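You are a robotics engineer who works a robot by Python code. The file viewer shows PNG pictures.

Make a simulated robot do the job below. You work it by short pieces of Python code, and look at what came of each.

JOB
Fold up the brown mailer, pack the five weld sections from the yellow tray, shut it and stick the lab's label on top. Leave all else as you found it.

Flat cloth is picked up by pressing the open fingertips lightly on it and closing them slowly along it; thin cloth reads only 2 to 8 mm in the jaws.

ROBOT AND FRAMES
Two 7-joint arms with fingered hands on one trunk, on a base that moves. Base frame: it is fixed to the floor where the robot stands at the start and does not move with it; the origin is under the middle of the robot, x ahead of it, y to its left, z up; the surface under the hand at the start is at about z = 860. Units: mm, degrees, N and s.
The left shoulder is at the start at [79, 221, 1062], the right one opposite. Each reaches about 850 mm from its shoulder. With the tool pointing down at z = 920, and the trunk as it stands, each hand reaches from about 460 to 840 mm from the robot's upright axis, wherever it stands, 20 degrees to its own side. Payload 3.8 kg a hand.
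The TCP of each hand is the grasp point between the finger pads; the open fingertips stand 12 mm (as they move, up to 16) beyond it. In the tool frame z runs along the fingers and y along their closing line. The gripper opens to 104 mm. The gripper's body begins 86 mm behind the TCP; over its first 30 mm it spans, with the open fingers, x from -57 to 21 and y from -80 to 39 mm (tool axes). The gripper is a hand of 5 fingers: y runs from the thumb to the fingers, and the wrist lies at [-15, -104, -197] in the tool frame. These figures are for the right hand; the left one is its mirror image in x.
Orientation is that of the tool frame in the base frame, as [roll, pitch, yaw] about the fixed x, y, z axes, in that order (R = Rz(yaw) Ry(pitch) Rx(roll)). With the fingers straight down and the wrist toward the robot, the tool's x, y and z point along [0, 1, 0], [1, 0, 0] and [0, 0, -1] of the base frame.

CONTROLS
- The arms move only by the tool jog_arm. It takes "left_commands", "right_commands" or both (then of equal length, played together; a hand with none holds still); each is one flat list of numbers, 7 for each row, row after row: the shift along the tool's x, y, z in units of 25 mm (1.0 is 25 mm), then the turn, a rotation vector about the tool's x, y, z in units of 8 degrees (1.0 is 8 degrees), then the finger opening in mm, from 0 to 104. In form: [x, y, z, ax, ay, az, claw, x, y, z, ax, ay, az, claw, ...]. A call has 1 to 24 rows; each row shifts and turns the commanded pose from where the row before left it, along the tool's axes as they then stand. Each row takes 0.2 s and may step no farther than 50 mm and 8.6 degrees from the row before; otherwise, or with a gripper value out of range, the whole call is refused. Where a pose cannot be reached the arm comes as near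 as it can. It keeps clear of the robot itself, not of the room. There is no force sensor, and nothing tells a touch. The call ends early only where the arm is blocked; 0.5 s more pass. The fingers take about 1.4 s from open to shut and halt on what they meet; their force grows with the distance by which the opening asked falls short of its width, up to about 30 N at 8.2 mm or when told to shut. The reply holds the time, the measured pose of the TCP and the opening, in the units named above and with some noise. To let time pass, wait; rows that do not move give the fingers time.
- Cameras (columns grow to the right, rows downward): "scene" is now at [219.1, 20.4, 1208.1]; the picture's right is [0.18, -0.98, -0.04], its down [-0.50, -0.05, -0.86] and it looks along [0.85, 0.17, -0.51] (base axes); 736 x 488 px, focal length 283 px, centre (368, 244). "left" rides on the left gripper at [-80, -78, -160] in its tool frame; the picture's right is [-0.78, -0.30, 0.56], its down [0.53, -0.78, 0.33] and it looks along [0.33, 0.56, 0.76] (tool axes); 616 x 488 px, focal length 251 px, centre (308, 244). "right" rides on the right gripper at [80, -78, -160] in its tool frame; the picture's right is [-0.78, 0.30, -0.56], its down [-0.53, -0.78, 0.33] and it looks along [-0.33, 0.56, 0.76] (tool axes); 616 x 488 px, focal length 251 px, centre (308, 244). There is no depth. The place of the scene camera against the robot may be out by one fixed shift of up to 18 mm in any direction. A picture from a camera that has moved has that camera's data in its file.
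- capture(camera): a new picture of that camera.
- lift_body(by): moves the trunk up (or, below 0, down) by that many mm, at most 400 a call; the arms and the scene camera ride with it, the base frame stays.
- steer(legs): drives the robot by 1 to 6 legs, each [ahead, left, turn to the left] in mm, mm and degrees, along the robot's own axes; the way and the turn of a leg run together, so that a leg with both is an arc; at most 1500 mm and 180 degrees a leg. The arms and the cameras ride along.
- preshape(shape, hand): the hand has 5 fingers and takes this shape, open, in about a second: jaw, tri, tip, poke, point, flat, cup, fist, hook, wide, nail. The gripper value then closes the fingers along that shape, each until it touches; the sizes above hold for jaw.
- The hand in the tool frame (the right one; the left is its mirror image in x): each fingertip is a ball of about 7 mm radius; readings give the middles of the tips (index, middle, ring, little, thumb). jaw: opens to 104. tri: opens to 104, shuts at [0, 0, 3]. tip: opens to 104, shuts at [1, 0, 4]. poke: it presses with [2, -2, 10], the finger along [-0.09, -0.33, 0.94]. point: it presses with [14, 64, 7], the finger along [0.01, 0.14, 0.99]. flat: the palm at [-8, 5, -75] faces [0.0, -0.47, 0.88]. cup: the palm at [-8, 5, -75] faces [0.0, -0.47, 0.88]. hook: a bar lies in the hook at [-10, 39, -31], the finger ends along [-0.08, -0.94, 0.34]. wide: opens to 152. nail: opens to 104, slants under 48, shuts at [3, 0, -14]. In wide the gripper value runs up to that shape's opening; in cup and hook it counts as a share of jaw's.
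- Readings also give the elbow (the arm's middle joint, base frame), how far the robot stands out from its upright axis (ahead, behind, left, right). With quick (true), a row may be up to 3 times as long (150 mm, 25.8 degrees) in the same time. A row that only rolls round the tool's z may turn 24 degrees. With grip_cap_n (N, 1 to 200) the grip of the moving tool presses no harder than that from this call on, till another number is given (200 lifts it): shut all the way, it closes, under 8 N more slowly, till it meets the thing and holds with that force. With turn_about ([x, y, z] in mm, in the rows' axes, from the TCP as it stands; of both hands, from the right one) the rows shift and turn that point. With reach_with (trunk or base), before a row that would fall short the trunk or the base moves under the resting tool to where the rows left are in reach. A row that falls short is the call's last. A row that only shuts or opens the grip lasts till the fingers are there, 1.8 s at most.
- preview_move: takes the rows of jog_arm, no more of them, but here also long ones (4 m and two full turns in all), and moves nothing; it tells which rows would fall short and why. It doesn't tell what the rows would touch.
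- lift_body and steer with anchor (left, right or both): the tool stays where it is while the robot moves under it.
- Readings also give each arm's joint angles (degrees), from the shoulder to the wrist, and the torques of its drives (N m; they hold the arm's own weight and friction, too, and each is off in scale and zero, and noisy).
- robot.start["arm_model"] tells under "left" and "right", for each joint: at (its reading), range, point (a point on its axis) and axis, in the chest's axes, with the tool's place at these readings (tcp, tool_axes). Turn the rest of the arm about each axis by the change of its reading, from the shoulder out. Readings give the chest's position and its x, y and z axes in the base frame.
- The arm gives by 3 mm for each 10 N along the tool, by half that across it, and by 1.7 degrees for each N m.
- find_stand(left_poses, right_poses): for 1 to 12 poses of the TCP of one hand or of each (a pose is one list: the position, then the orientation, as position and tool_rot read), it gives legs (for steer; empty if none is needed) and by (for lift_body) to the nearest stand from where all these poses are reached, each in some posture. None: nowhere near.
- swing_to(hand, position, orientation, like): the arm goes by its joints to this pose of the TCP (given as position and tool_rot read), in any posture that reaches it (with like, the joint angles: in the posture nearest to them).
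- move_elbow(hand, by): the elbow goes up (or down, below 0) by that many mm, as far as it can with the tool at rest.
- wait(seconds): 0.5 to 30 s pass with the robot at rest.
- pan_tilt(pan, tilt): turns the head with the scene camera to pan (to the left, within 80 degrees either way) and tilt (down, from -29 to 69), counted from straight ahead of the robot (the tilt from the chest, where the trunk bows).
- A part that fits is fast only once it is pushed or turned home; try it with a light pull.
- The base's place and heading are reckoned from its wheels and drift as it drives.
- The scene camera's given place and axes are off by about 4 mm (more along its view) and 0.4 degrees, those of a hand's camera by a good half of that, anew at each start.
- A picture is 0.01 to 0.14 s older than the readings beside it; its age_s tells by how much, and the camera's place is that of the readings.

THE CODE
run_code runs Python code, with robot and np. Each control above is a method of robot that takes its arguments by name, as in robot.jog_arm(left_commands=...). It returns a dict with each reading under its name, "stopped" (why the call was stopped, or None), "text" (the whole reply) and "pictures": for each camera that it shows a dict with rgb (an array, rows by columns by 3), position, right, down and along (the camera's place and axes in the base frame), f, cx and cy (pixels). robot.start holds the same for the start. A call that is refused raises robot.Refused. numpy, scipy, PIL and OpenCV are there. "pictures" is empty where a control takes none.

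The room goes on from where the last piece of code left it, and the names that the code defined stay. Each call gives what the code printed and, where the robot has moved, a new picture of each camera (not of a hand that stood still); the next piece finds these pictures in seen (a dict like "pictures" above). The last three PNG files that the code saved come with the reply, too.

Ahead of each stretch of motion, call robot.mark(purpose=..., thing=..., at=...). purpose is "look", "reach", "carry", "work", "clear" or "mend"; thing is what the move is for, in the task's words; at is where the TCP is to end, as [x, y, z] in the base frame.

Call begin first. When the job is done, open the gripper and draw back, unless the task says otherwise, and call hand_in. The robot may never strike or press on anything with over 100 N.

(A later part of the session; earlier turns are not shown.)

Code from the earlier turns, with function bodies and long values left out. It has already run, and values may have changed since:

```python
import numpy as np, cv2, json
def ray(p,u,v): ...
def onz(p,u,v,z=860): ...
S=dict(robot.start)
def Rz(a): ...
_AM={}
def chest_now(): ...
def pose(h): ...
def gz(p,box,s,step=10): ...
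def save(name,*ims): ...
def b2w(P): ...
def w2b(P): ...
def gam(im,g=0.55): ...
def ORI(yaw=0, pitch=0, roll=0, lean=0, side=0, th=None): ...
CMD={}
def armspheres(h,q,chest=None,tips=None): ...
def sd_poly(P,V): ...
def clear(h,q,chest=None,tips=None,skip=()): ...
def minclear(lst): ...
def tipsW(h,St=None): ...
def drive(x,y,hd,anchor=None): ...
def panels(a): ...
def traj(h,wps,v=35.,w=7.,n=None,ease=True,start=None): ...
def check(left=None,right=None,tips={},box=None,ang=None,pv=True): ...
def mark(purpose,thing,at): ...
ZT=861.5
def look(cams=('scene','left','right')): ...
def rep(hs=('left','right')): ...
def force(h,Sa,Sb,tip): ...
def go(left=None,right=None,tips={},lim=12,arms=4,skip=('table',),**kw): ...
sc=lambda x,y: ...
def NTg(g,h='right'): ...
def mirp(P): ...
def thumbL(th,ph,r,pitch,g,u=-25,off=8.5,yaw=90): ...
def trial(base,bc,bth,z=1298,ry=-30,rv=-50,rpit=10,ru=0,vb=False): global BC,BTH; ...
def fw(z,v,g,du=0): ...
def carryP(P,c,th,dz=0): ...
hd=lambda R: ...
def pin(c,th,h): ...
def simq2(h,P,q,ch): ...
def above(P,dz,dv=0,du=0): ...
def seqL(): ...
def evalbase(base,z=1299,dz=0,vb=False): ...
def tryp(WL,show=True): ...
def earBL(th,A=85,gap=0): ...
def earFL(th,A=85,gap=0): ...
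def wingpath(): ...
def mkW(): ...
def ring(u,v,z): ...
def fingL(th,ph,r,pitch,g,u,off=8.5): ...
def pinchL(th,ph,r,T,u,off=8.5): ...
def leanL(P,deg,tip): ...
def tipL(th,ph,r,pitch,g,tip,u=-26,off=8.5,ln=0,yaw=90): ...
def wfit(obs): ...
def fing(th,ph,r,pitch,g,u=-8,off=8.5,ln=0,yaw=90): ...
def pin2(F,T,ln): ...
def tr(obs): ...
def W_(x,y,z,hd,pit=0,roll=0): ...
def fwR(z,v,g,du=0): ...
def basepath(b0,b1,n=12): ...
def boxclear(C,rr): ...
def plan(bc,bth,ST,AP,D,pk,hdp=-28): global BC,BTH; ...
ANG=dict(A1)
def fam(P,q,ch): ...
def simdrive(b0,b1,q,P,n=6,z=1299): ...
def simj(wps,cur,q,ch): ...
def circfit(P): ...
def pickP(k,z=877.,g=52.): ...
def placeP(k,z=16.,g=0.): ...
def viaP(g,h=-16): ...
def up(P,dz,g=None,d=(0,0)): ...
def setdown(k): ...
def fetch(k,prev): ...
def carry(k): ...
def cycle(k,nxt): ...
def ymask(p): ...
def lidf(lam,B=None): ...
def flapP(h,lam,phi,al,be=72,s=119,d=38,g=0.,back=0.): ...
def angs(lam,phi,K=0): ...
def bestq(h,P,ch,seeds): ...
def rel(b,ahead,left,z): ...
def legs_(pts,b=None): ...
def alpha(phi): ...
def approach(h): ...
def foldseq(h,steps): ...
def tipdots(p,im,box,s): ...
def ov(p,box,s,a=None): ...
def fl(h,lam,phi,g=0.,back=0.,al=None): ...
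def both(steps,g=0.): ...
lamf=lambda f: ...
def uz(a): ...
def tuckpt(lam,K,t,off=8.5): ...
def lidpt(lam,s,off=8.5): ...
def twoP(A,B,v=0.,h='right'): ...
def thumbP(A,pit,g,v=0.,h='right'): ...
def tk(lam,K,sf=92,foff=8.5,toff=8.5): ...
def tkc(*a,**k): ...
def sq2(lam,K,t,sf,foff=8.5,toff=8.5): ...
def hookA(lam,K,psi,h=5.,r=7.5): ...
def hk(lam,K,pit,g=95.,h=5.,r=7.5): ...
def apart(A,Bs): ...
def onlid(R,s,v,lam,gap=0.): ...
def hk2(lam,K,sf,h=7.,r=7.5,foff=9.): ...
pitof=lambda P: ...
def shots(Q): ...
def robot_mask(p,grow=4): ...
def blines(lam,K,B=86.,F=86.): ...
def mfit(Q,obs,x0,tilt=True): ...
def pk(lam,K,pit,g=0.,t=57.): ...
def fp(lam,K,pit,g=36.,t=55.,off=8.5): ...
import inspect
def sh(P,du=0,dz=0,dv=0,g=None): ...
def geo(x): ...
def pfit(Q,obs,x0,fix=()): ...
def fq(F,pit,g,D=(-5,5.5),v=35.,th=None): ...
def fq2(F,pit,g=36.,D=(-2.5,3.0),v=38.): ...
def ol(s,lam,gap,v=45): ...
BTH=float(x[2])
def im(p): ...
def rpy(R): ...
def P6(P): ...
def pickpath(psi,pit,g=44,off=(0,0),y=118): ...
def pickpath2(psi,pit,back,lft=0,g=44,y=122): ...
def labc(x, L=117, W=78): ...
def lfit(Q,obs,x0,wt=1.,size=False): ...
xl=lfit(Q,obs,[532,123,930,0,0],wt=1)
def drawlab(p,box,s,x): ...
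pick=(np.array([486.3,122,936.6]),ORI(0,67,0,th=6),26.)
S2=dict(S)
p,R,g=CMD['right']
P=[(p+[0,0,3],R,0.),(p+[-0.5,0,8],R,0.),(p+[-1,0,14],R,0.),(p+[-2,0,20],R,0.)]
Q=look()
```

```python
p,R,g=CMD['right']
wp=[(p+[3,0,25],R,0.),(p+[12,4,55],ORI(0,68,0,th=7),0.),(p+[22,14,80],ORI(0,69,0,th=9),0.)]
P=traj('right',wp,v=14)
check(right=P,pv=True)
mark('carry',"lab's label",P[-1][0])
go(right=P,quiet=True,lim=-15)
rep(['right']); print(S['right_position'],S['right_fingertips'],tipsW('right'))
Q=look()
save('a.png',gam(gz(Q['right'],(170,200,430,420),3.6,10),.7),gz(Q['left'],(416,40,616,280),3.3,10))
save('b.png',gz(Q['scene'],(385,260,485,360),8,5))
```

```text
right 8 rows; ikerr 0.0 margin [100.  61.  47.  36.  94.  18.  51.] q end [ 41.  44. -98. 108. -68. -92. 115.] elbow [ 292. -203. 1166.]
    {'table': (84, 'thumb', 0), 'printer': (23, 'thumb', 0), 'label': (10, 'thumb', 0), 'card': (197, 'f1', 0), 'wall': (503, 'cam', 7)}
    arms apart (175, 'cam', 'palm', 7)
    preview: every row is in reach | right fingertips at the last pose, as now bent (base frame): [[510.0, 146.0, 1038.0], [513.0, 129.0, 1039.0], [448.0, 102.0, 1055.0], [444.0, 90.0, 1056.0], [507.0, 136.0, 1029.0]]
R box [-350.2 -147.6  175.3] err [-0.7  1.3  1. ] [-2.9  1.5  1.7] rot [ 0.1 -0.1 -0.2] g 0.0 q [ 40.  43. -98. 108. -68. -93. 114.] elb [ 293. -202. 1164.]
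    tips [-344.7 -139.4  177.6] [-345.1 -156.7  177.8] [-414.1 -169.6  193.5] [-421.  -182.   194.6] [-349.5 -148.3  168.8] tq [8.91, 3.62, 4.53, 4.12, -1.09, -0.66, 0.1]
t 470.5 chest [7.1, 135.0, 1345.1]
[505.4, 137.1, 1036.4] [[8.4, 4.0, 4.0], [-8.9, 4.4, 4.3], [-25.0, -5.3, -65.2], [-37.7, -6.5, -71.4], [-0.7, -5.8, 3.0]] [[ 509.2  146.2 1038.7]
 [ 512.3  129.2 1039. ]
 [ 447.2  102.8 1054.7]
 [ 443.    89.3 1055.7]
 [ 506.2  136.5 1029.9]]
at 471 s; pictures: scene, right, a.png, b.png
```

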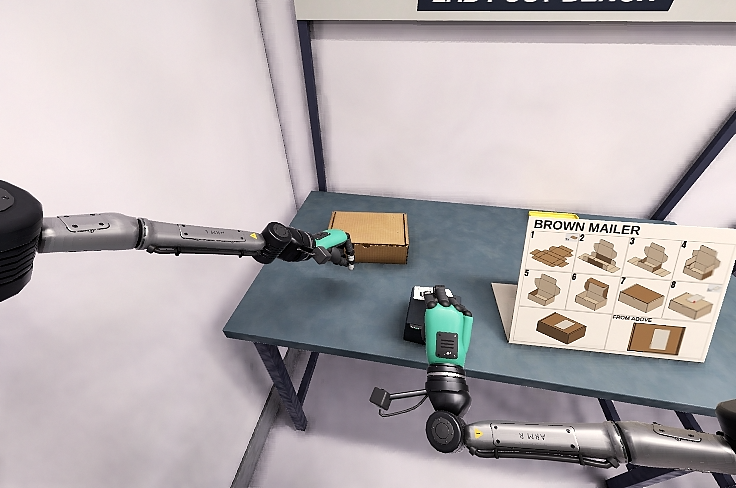

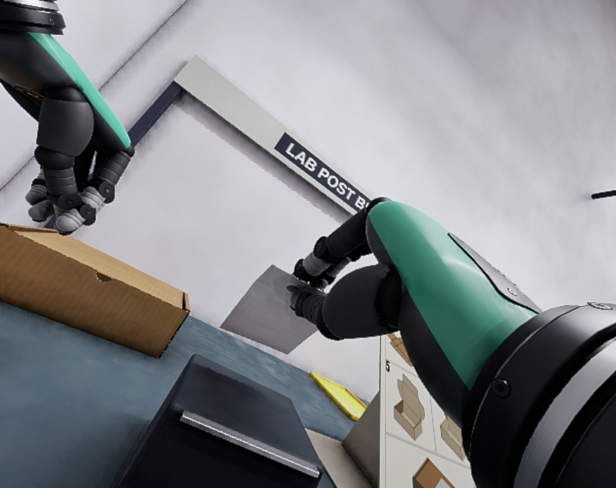

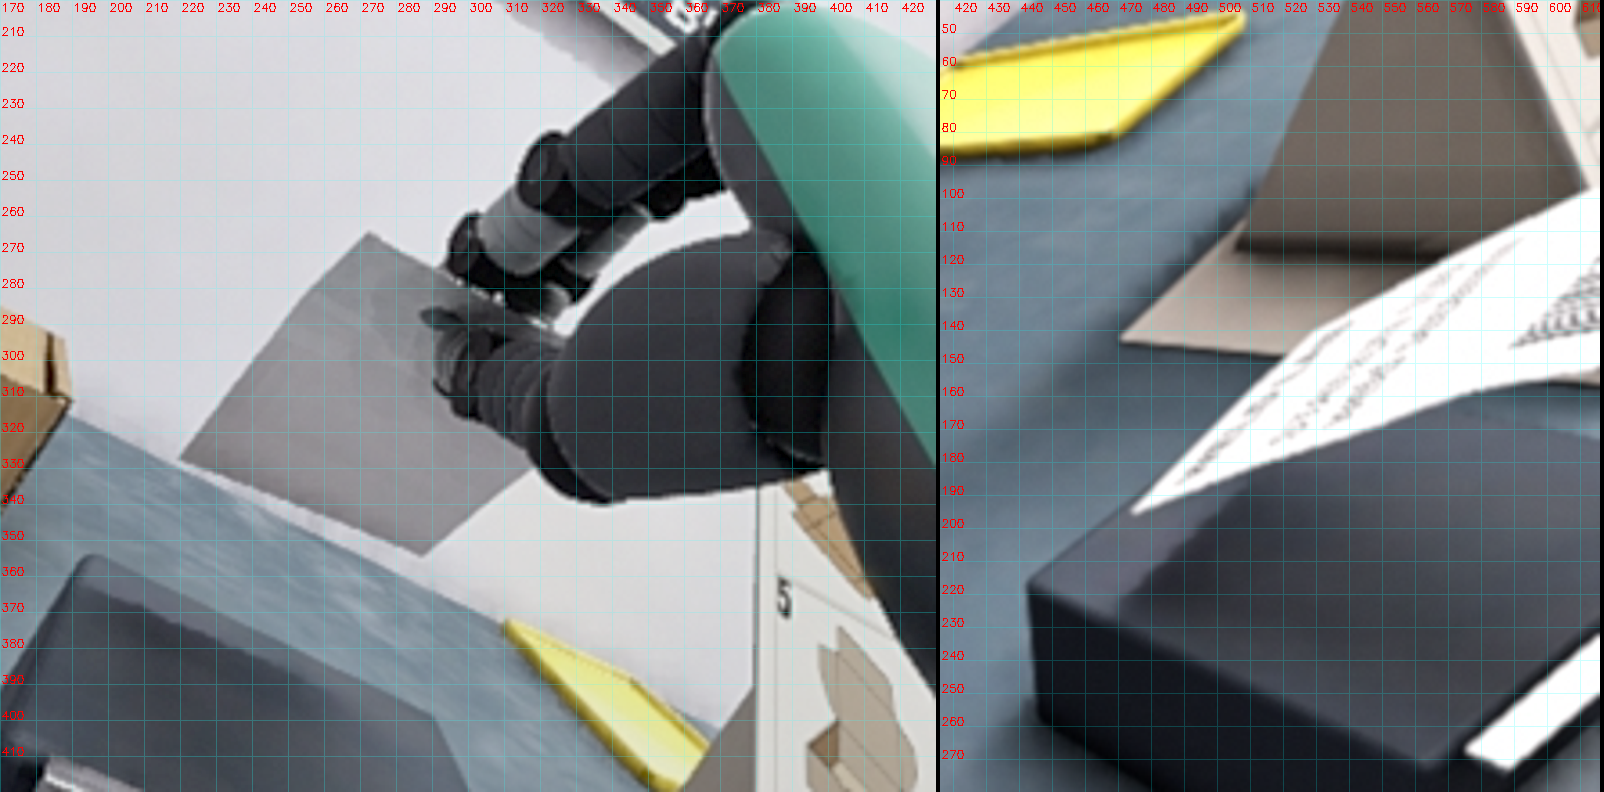

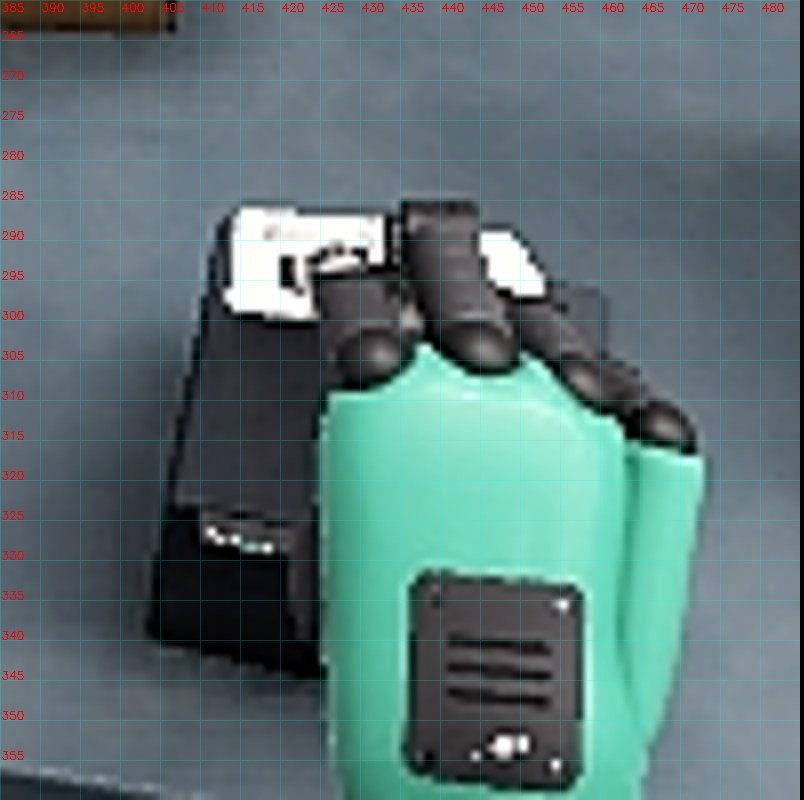

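```python
def tri2(obs):
    A=[];b=[]
    for p,uv in obs:
        o,d=ray(p,*uv); d=d/np.linalg.norm(d); M=np.eye(3)-np.outer(d,d); A.append(M); b.append(M@o)
    A=np.vstack(A); b=np.concatenate(b); X=np.linalg.lstsq(A,b,rcond=None)[0]
    return X,round(float(np.linalg.norm(A@X-b)),1)
FL=tri2([(Q['right'],(219.5,327.5)),(Q['left'],(474,196))]); FR=tri2([(Q['right'],(287.5,354.3)),(Q['left'],(530,139.5))]); NL=tri2([(Q['right'],(272.5,264.5)),(Q['scene'],(413,298.7))])
print(FL,FR,NL,np.linalg.norm(FL[0]-FR[0]),np.linalg.norm(FL[0]-NL[0]))
p,R=pose('right')
LH=np.array([(X[0]-p)@R for X in (FL,FR,NL)]); print(LH)
e=FL[0]-FR[0]; print('far edge heading',np.degrees(np.arctan2(-e[0],e[1])),'roll',np.degrees(np.arcsin(e[2]/np.linalg.norm(e))))
e=FL[0]-NL[0]; print('side heading',np.degrees(np.arctan2(e[1],e[0])),'slope',np.degrees(np.arcsin(e[2]/np.linalg.norm(e))))
print((FL[0]+FR[0])/2-p)
```

```text
(array([580.6, 173.4, 973. ]), 1.6) (array([586.9,  98.2, 979.5]), 2.8) (array([ 490.8,  171.8, 1039.6]), 0.7) 75.78413535571596 111.82076096714447
[[ 24.3 -30.8  97.3]
 [-51.  -26.4  90. ]
 [ 36.5  -0.3  -9.6]]
far edge heading 4.8066190446972605 roll -4.95587140076245
side heading 1.019737518916638 slope -36.56970176415829
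[ 78.4  -1.3 -60.1]
at 471 s; pictures: none, as the robot has not moved
```

```python
DV=Rz(15.3)@np.array([220,0,0.]); chF=(chest_now()[0]+DV,chest_now()[1])
def back(P): return (P[0]-DV,P[1],P[2])
VL=-19.5
def rp(u,z,pit,g=0.,v=None,roll=0): return (b2w([u,VL+1.5 if v is None else v,z]),ORI(6,pit,roll),g)
Rpre=rp(-18,166,69); Rmid=rp(-30,122,64); Rend=rp(-39,104,56)
tipsR=np.array(S['right_fingertips']); tipsL=np.array(S['left_fingertips'])
def simboth(PL,PR,ch,qL,qR,tl=None,tr_=None,show=True):
    PL=list(PL); PR=list(PR); n=max(len(PL),len(PR)); PL+=[PL[-1]]*(n-len(PL)); PR+=[PR[-1]]*(n-len(PR))
    out={}
    for h,P,q,tp in(('left',PL,qL,tl),('right',PR,qR,tr_)):
        sq=simq2(h,P,q,ch); qs=np.array([s[0] for s in sq]); rg=_AM[h]['rng']; out[h]=qs
        print(h,'ikerr %.1f'%max(s[1] for s in sq),'margin',np.minimum(qs-rg[:,0],rg[:,1]-qs).min(0).round(),'q',qs[-1].round(),minclear([clear(h,s[0],chest=ch,tips=tp) for s in sq]))
    return out
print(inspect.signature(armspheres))
qL=np.array(S['left_joint angles']); qR=np.array(S['right_joint angles'])
cR=(CMD['right'][0]+DV,CMD['right'][1],0.); cL=(CMD['left'][0]+DV,CMD['left'][1],0.)
for ori in ((-30,15,-15),(-45,15,-12),(-40,25,-10),(-55,25,-8)):
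    Rl=ORI(*ori); W=tipsL@(Rz(-BTH)@Rl).T; i=W[:,2].argmin()
    Lpre=(b2w([40,45,135]),Rl,0.); Lp=(b2w(np.array([48,-8,79+8.5])-W[i]),Rl,0.)
    PL=traj('left',[Lpre,sh(Lp,0,20),Lp],start=cL); PR=traj('right',[Rpre,Rmid,Rend],start=cR)
    print('--',ori,i,W[:,2].round(1),w2b(Lp[0]))
    o=simboth(PL,PR,chF,qL,qR,tipsL,tipsR)
    (A,ra,na),(B,rb,nb)=armspheres('left',o['left'][-1],chest=chF,tips=tipsL),armspheres('right',o['right'][-1],chest=chF,tips=tipsR)
    D=np.linalg.norm(A[:,None]-B[None],axis=2)-ra[:,None]-rb[None]; j,k=np.unravel_index(D.argmin(),D.shape); print('   apart',D[j,k].round(),na[j],nb[k])
for nm in ('F','L'):
    d=sd_poly(w2b(B),panels(ANG)[nm])-rb; j=d.argmin(); print(nm,d[j].round(1),nb[j],w2b(B[j]),rb[j])
```

```text
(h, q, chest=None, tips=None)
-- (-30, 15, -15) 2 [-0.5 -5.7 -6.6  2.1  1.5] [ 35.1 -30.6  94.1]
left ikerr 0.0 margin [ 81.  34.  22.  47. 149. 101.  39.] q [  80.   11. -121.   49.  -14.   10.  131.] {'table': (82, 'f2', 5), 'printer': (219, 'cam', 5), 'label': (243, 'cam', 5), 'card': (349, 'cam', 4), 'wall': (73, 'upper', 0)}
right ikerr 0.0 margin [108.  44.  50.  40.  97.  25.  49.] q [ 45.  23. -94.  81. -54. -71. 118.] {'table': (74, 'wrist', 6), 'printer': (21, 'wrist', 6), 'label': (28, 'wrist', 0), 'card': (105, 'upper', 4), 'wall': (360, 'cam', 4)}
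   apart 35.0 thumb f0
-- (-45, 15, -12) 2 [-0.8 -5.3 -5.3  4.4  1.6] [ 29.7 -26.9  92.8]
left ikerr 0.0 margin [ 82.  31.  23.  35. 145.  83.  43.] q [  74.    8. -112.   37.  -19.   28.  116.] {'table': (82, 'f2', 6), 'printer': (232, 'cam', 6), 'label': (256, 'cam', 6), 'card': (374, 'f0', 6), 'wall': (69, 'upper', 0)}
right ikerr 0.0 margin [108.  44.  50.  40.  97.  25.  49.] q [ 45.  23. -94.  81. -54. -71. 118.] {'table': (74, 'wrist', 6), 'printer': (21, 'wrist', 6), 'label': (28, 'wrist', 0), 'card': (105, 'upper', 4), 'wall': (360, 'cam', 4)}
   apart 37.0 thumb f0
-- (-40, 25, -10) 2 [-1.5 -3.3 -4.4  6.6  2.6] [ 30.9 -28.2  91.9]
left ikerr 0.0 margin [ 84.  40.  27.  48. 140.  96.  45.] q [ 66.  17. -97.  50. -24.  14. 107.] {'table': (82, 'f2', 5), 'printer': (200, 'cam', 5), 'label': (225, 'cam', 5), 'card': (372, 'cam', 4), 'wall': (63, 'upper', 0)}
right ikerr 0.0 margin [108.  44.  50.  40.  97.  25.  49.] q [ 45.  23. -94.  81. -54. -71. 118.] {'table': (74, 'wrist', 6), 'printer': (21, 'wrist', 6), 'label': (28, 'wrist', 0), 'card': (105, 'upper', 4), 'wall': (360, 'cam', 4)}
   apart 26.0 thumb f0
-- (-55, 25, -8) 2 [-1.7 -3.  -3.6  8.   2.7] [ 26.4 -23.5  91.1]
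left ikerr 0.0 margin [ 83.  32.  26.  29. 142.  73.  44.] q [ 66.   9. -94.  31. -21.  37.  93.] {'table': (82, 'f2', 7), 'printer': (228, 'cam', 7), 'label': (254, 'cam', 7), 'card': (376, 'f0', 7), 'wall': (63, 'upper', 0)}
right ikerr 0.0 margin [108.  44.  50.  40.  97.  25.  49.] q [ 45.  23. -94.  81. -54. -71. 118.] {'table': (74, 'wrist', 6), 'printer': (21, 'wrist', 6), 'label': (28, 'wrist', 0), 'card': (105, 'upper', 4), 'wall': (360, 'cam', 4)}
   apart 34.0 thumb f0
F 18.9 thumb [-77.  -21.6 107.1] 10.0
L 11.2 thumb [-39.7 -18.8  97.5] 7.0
at 471 s; pictures: none, as the robot has not moved
```

```python
Rl=CMD['left'][1]
Lpre=(b2w([36,47,132]),Rl,0.)
PR=traj('right',[back(Rpre)],v=25); PL=traj('left',[back(Lpre)],n=len(PR))
check(left=PL,right=PR,tips={'left':tipsL,'right':tipsR},pv=True)
```

```text
left 8 rows; ikerr 0.0 margin [ 80.  46.  21.  60. 150. 105.  41.] q end [  87.   23. -123.   62.  -14.   10.  130.] elbow [ 230.  521. 1311.]
    {'table': (117, 'f2', 0), 'printer': (136, 'f0', 0), 'label': (152, 'f0', 0), 'card': (372, 'f0', 0), 'wall': (107, 'upper', 0)}
right 8 rows; ikerr 0.0 margin [107.  45.  49.  38.  96.  24.  50.] q end [ 48.  22. -95.  80. -63. -76. 122.] elbow [ 325.  -94. 1155.]
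    {'table': (114, 'wrist', 7), 'printer': (69, 'cuff', 7), 'label': (63, 'cuff', 6), 'card': (217, 'f1', 0), 'wall': (403, 'cam', 7)}
    arms apart (63, 'f0', 'f0', 7)
    preview: every row is in reach | left fingertips at the last pose, as now bent (base frame): [[626.0, 343.0, 993.0], [643.0, 352.0, 988.0], [639.0, 372.0, 988.0], [649.0, 389.0, 996.0], [637.0, 349.0, 995.0]] | right fingertips at the last pose, as now bent (base frame): [[594.0, 282.0, 1030.0], [599.0, 266.0, 1031.0], [539.0, 230.0, 1047.0], [537.0, 217.0, 1048.0], [592.0, 272.0, 1021.0]]
at 473 s; pictures: scene
```

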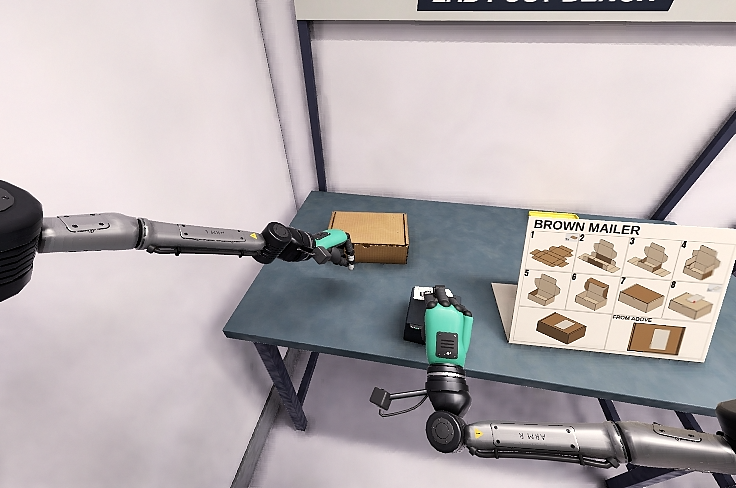

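```python
mark('carry',"lab's label",Rpre[0])
go(left=PL,right=PR,quiet=True,tips={'left':tipsL,'right':tipsR})
ch=chest_now()
print([minclear([clear('right',np.array(S['right_joint angles']),chest=(ch[0]+DV*f,ch[1]),tips=tipsR) for f in np.linspace(0,1,8)]),minclear([clear('left',np.array(S['left_joint angles']),chest=(ch[0]+DV*f,ch[1])) for f in np.linspace(0,1,4)])])
b=S['robot x, y, heading']
drive(b[0]+DV[0],b[1]+DV[1],b[2])
print(S['robot x, y, heading'],S['stopped']); rep()
Q=look()
save('a.png',ov(Q['left'],(200,150,616,488),1.9),ov(Q['right'],(50,150,466,488),1.9))
save('b.png',gz(Q['scene'],(305,235,425,335),8,5),ov(Q['scene'],(305,235,425,335),8))
```

```text
[{'table': (100, 'wrist', 2), 'printer': (32, 'wrist', 4), 'label': (37, 'wrist', 3), 'card': (104, 'upper', 7), 'wall': (362, 'cam', 7)}, {'table': (122, 'f2', 0), 'printer': (145, 'f0', 0), 'label': (167, 'f0', 0), 'card': (379, 'f0', 0), 'wall': (87, 'upper', 3)}]
[256.2, 204.4, 15.5] None
L box [ 44.5  51.6 134.6] err [0. 0. 0.] [0.8 0.8 0.5] rot [0. 0. 0.] g 0.2 q [  87.   24. -123.   63.  -13.   10.  130.] elb [ 449.  584. 1315.]
    tips [ 39.1  48.8 134. ] [ 56.6  54.  129. ] [ 56.5  74.7 128.1] [ 70.3  88.3 137. ] [ 50.4  51.  136.1] tq [18.46, -0.08, 5.52, -2.51, 0.14, -0.37, 0.03]
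R box [ -8.8 -13.7 167.8] err [0. 0. 0.] [-0.9  1.2 -0.1] rot [0. 0. 0.] g 0.0 q [ 48.  23. -95.  81. -63. -76. 121.] elb [ 550.  -30. 1156.]
    tips [ -4.7  -3.2 169.8] [ -3.  -22.1 169.6] [-68.5 -45.3 186.2] [-73.4 -58.5 187.3] [ -9.9 -14.5 161.2] tq [13.28, 0.66, 5.7, 3.23, -0.91, -0.75, 0.09]
t 477.6 chest [229.3, 196.8, 1344.3]
at 478 s; pictures: scene, right, left, a.png, b.png
```

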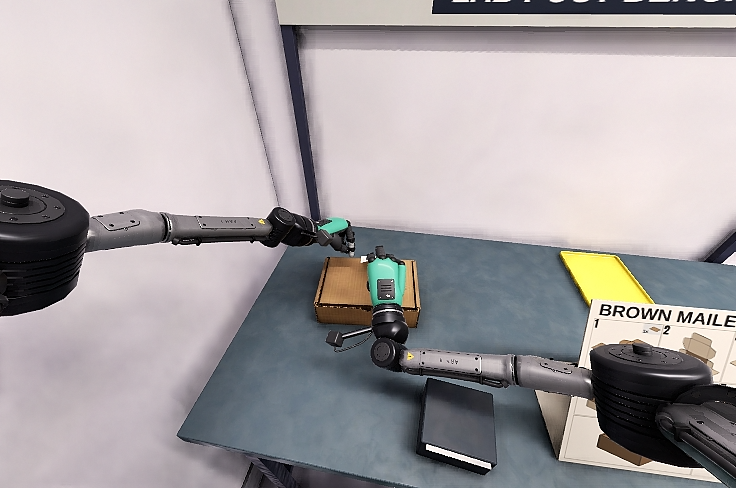

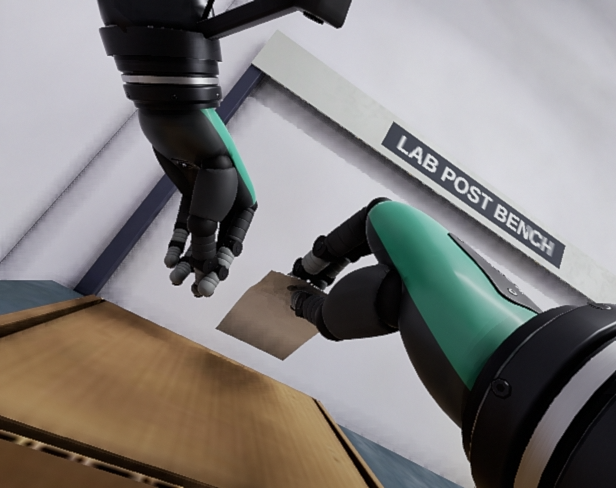

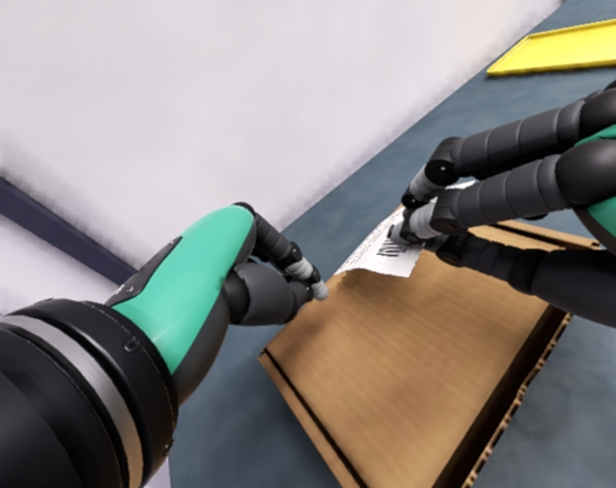

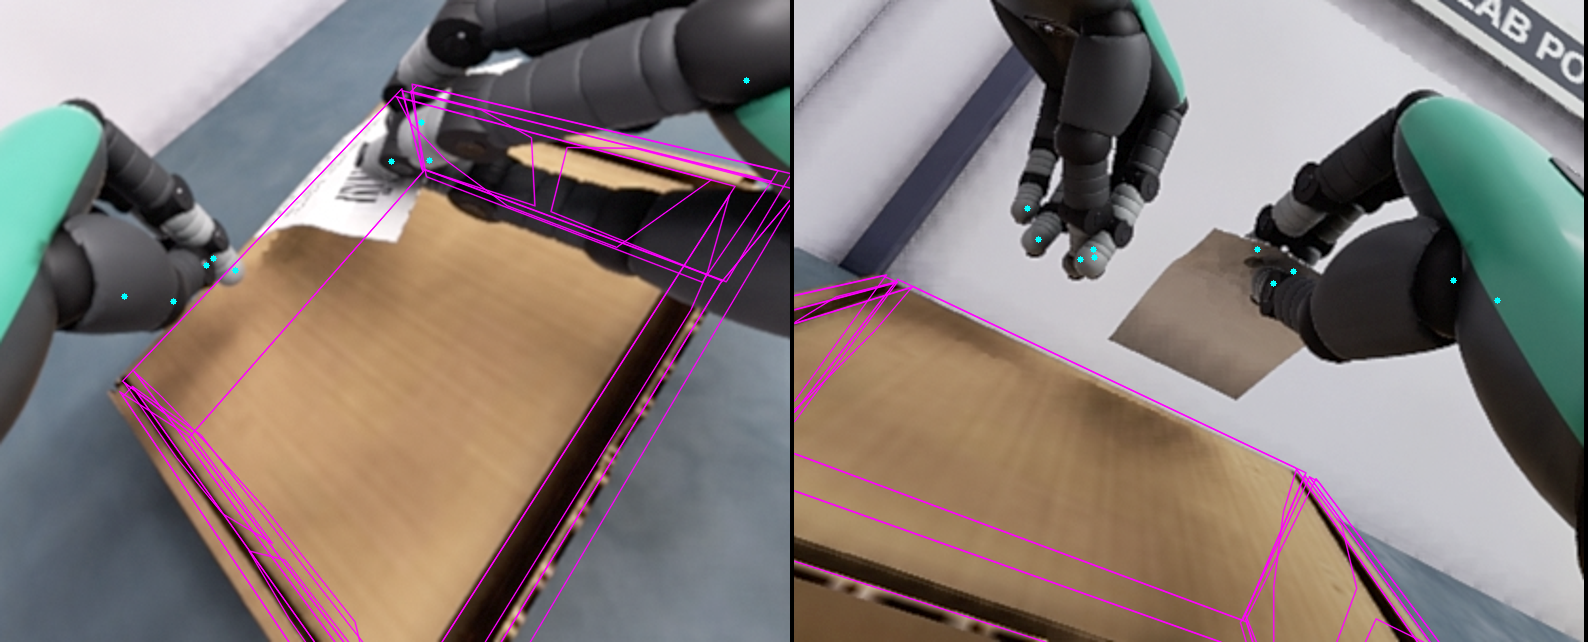

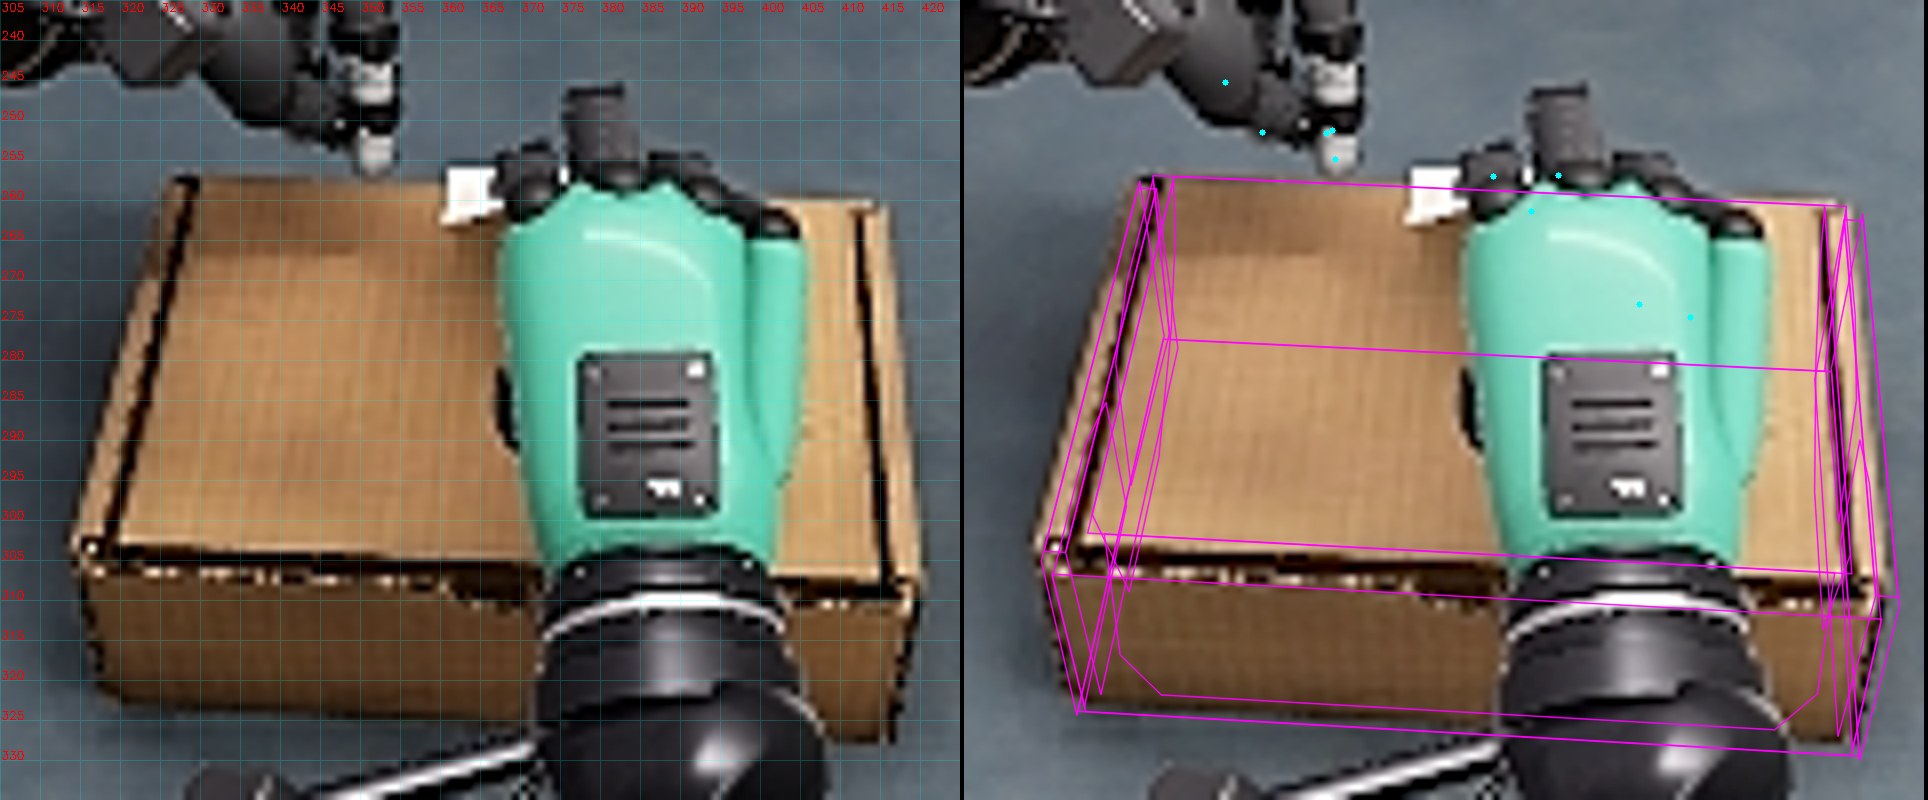

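```python
save('a.png',gam(gz(Q['right'],(190,230,370,380),5.2,10),.7),gz(Q['left'],(310,160,490,310),5.2,10))
ANG.update(L=94.3,K=85)
obs=[('scene','F',3,(314.8,306)),('scene','F',0,(418.5,310.7)),('scene','F',(1,2),[(322,323.2),(360,325.4),(412,327.8)]),('scene','L',(0,3),[(335,257.3),(356,258),(405,259.8)]),('scene','L',3,(329.3,257.2)),('scene','L',0,(411.5,260.5)),
('left','L',3,(266,347.5)),('left','L',(3,2),[(320,423),(365,485)]),('left','F',(0,3),[(520,398),(470,478)]),('right','L',3,(103,300)),('right','L',0,(314,399)),('right','F',(0,3),[(10,437),(140,483)])]
x=pfit(Q,obs,[819,353,11.8,0,90.3,85],fix=(3,4,5))
```

```text
x [818.6 355.9  11.9  -0.   90.3  85. ] res [-0.5  0.6 -0.8  1.1  0.8  0.5  0.9 -0.5 -0.3 -0.1  0.4 -0.7 -1.2 -0.8 -0.   0.2  0.6  0.7  5.6  7.8  3.8 -1.5 -3.5 -4.4 -5.8 -9.2 -0.  -0.   0. ]
at 478 s; pictures: a.png
```

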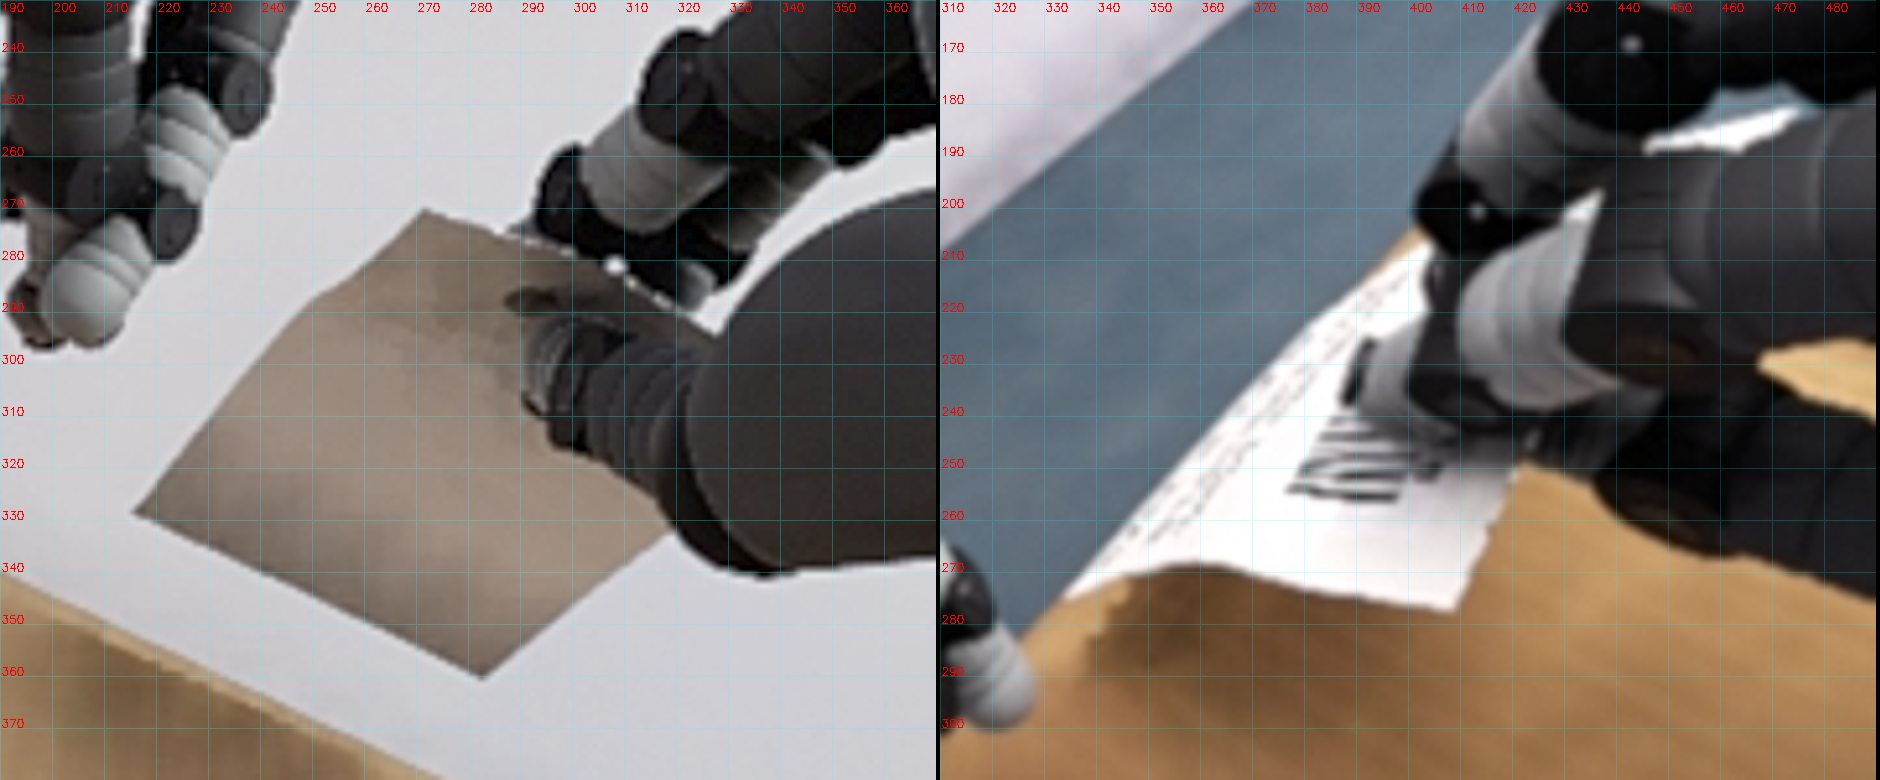

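```python
BC=x[:2].copy(); BTH=float(x[2])
FL=tri2([(Q['right'],(215.5,328.5)),(Q['left'],(333,275.5))]); NL=tri2([(Q['right'],(271.5,270)),(Q['left'],(409,277.5)),(Q['scene'],(360.2,262.8))])
o,d=ray(Q['right'],282.7,360.7); d/=np.linalg.norm(d); ts=np.linspace(150,350,801); X=o+ts[:,None]*d; dd=np.linalg.norm(X-FL[0],axis=1)
print('FL',w2b(FL[0]),FL[1],'NL',w2b(NL[0]),NL[1],np.linalg.norm(FL[0]-NL[0]),'dmin',dd.min())
for j in np.where(np.diff(np.sign(dd-77)))[0]: print('FR',w2b(X[j]))
rep(['right'])
```

```text
FL [70.4 17.4 99.2] 1.4 NL [-23.4  15.4 167.2] 1.3 115.88084246929029 dmin 72.36366853012291
FR [ 20.8 -40.6 110.3]
FR [ 69.  -59.6 100.6]
R box [-10.4 -17.8 167.8] err [0. 0. 0.] [-0.9  1.2 -0.1] rot [0. 0. 0.] g 0.0 q [ 48.  23. -95.  81. -63. -76. 121.] elb [ 550.  -30. 1156.]
    tips [ -6.2  -7.4 169.8] [ -4.6 -26.2 169.6] [-70.3 -49.  186.2] [-75.2 -62.2 187.3] [-11.4 -18.6 161.2] tq [13.28, 0.66, 5.7, 3.23, -0.91, -0.75, 0.09]
t 477.6 chest [229.3, 196.8, 1344.3]
at 478 s; pictures: none, as the robot has not moved
```

```python
def rp(u,z,pit,g=0.,v=-17.5): return (b2w([u,v,z-1.5]),ORI(6,pit,0),g)
wp=[rp(-16.5,150,69),rp(-23,139,68),rp(-29,129.5,65),rp(-35.5,115,60),rp(-38,105,56)]
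P=traj('right',wp,v=8,w=3)
check(right=P,tips={'left':tipsL,'right':tipsR},box=True,pv=True)
mark('carry',"lab's label",P[-1][0])
go(right=P,quiet=True,tips={'left':tipsL,'right':tipsR})
rep(['right'])
Q=look()
save('a.png',gz(Q['left'],(290,190,530,400),3.8,10),gam(gz(Q['right'],(150,210,390,420),3.8,10),.7))
save('b.png',gz(Q['scene'],(305,235,425,335),8,5))
```

```text
right 10 rows; ikerr 0.0 margin [111.  44.  51.  61. 100.  38.  48.] q end [ 45.  23. -95.  83. -54. -72. 117.] elbow [ 538.  -39. 1144.]
    {'table': (72, 'wrist', 4), 'printer': (22, 'wrist', 4), 'label': (36, 'wrist', 4), 'card': (95, 'upper', 0), 'wall': (357, 'cam', 0)}
    arms apart (61, 'f0', 'f0', 2)
    box right {'L': (11, 'thumb', 9), 'K': (15, 'thumb', 9)}
    preview: every row is in reach | right fingertips at the last pose, as now bent (base frame): [[788.0, 342.0, 965.0], [794.0, 324.0, 965.0], [740.0, 290.0, 997.0], [738.0, 277.0, 999.0], [784.0, 331.0, 957.0]]
R box [-37.  -17.5 102.7] err [ 1.3  0.5 -1.1] [ 0.8 -0.6 -0.5] rot [-0.1  0.2  0.1] g 0.0 q [ 44.  24. -94.  83. -55. -71. 116.] elb [ 538.  -40. 1141.]
    tips [-32.   -7.5 103.2] [-30.7 -26.9 105.3] [-90.9 -48.4 135. ] [-95.3 -61.6 137.5] [-38.8 -17.6  97.5] tq [12.64, 0.1, 5.33, 3.67, -1.02, -0.7, 0.13]
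t 482.4 chest [231.4, 195.4, 1344.3]
at 482 s; pictures: scene, right, a.png, b.png
```

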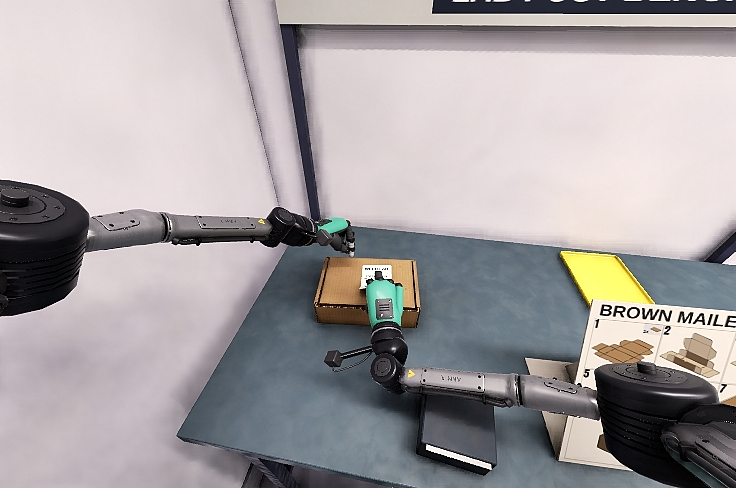

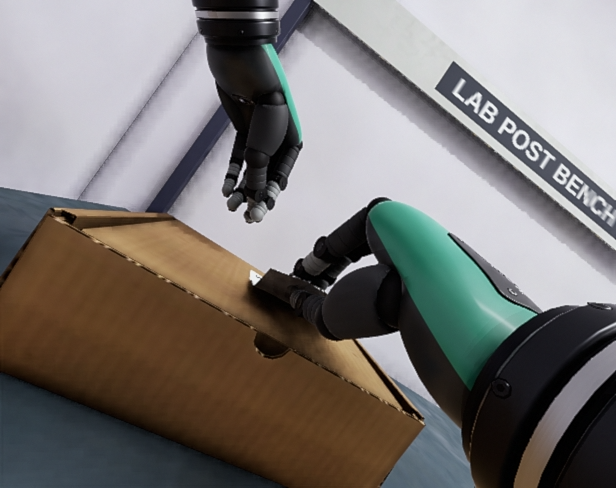

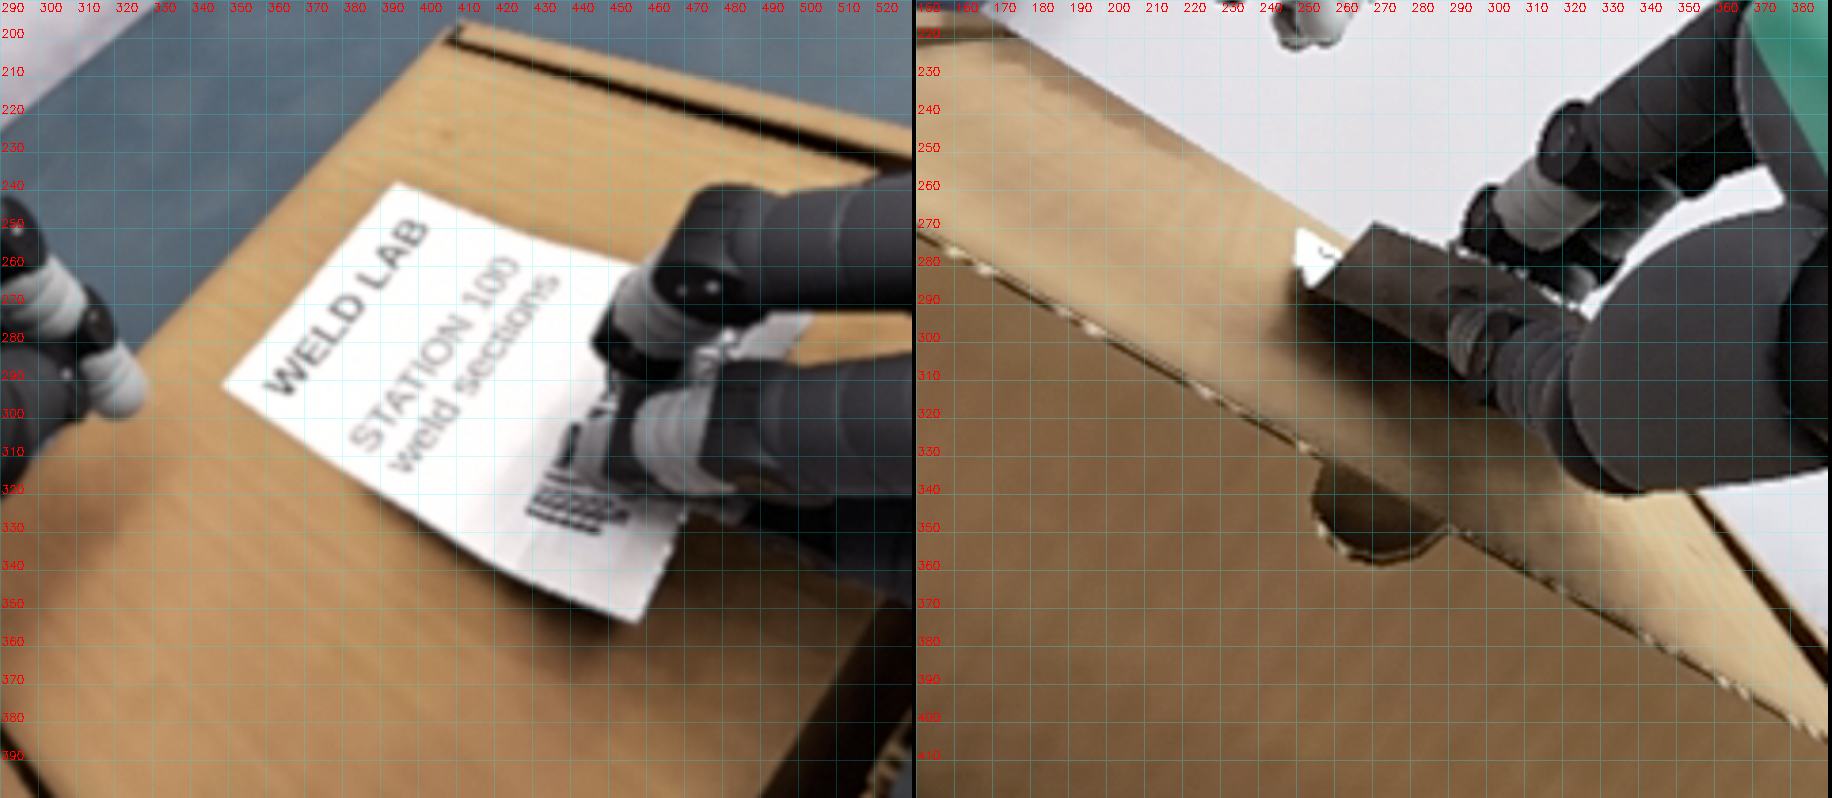

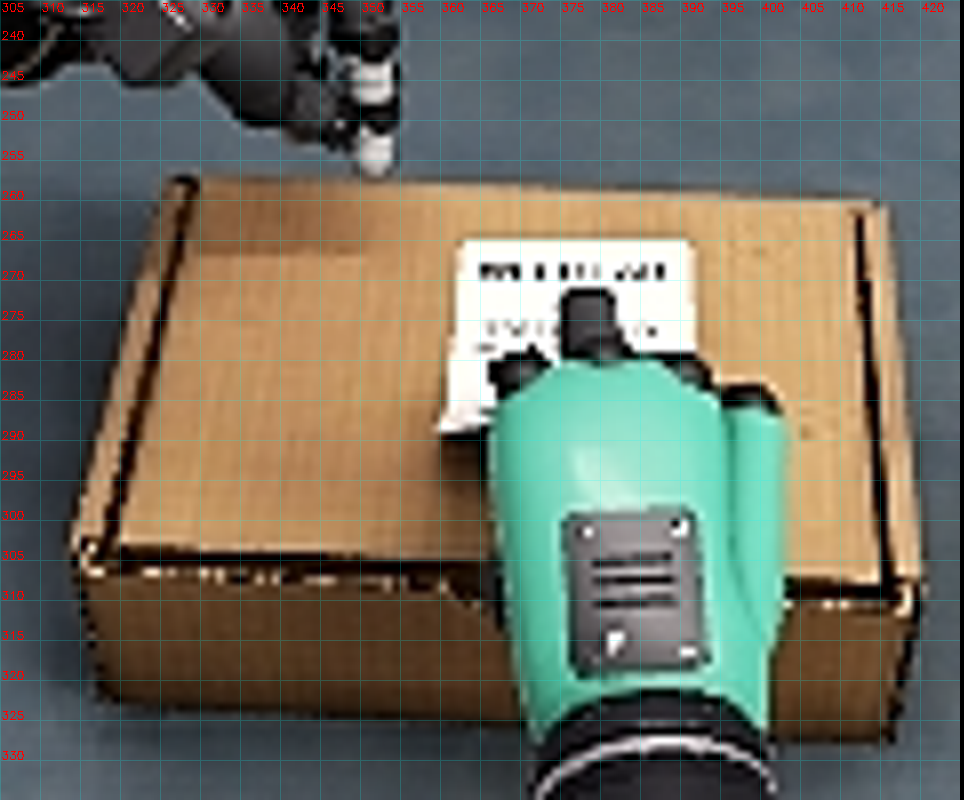

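```python
print([w2b(onz(Q['left'],*uv,ZT+80.5)) for uv in ((348.3,291.5),(394,237.8))],[w2b(onz(Q['scene'],*uv,ZT+80.5)) for uv in ((362.3,264.8),(391,264.8))])
Rl=CMD['left'][1]
def lp(u,v,z): return (b2w([u,v,z]),Rl,0.)
wp=[lp(38,0,116),lp(35,-31,103)]
PL=traj('left',wp,v=22)+[lp(35,-32,96),lp(35,-32,91.5),lp(35,-32,88.5)]
check(left=PL,tips={'left':tipsL,'right':tipsR},pv=True)
mark('work',"press the label's far end on",PL[-1][0])
go(left=PL[:-2],quiet=True,tips={'left':tipsL,'right':tipsR}); S4=dict(S); rep(['left'])
go(left=PL[-2:]+PL[-1:],quiet=True,tips={'left':tipsL,'right':tipsR})
rep(['left']); print(force('left',S,S4,np.zeros(3))[0])
Q=look()
save('a.png',gz(Q['left'],(230,190,530,420),3.4,10),gam(gz(Q['right'],(150,200,390,420),3.55,10),.7))
```

```text
[array([57.5, 17.1, 80.5]), array([ 60.3, -61.2,  80.5])] [array([57.3, 18.8, 80.5]), array([ 61.8, -58.3,  80.5])]
left 8 rows; ikerr 0.0 margin [ 83.  35.  21.  54. 151. 107.  39.] q end [  81.   12. -124.   56.  -13.    4.  131.] elbow [ 474.  532. 1282.]
    {'table': (76, 'f2', 7), 'printer': (212, 'cam', 7), 'label': (237, 'cam', 7), 'card': (347, 'cam', 4), 'wall': (88, 'upper', 0)}
    arms apart (30, 'thumb', 'f0', 7)
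    preview: every row is in reach | left fingertips at the last pose, as now bent (base frame): [[856.0, 328.0, 948.0], [873.0, 337.0, 943.0], [869.0, 357.0, 943.0], [879.0, 373.0, 951.0], [867.0, 333.0, 950.0]]
L box [ 37.4 -32.7  95.1] err [ 3.1 -0.6 -1.4] [ 1.7 -0.8 -0.5] rot [-0.1  0.1  0. ] g 0.2 q [  82.   12. -125.   56.  -11.    4.  131.] elb [ 473.  534. 1287.]
    tips [ 32.  -35.5  94.5] [ 49.5 -30.4  89.5] [49.5 -9.7 88.6] [63.5  3.9 97.4] [ 43.3 -33.3  96.6] tq [18.3, -0.4, 5.26, -2.33, 0.0, -0.34, 0.0]
t 486.1 chest [231.5, 195.5, 1344.3]
L box [ 35.6 -33.9  93.3] err [ 0.7 -2.2  5.1] [ 0.5 -1.6  4.6] rot [-0.2 -0.5  0. ] g 0.2 q [  82.   12. -124.   56.  -11.    4.  130.] elb [ 478.  532. 1283.]
    tips [ 30.9 -37.3  93. ] [ 48.4 -28.1  87.2] [ 47.8 -10.9  86.9] [61.7  2.6 95.9] [ 42.7 -33.9  94.4] tq [12.31, 1.42, 1.26, -2.97, -0.23, 0.04, -0.09]
t 487.2 chest [229.3, 195.3, 1344.3]
[ 1.2 -2.7  7.8]
at 487 s; pictures: scene, left, a.png
```

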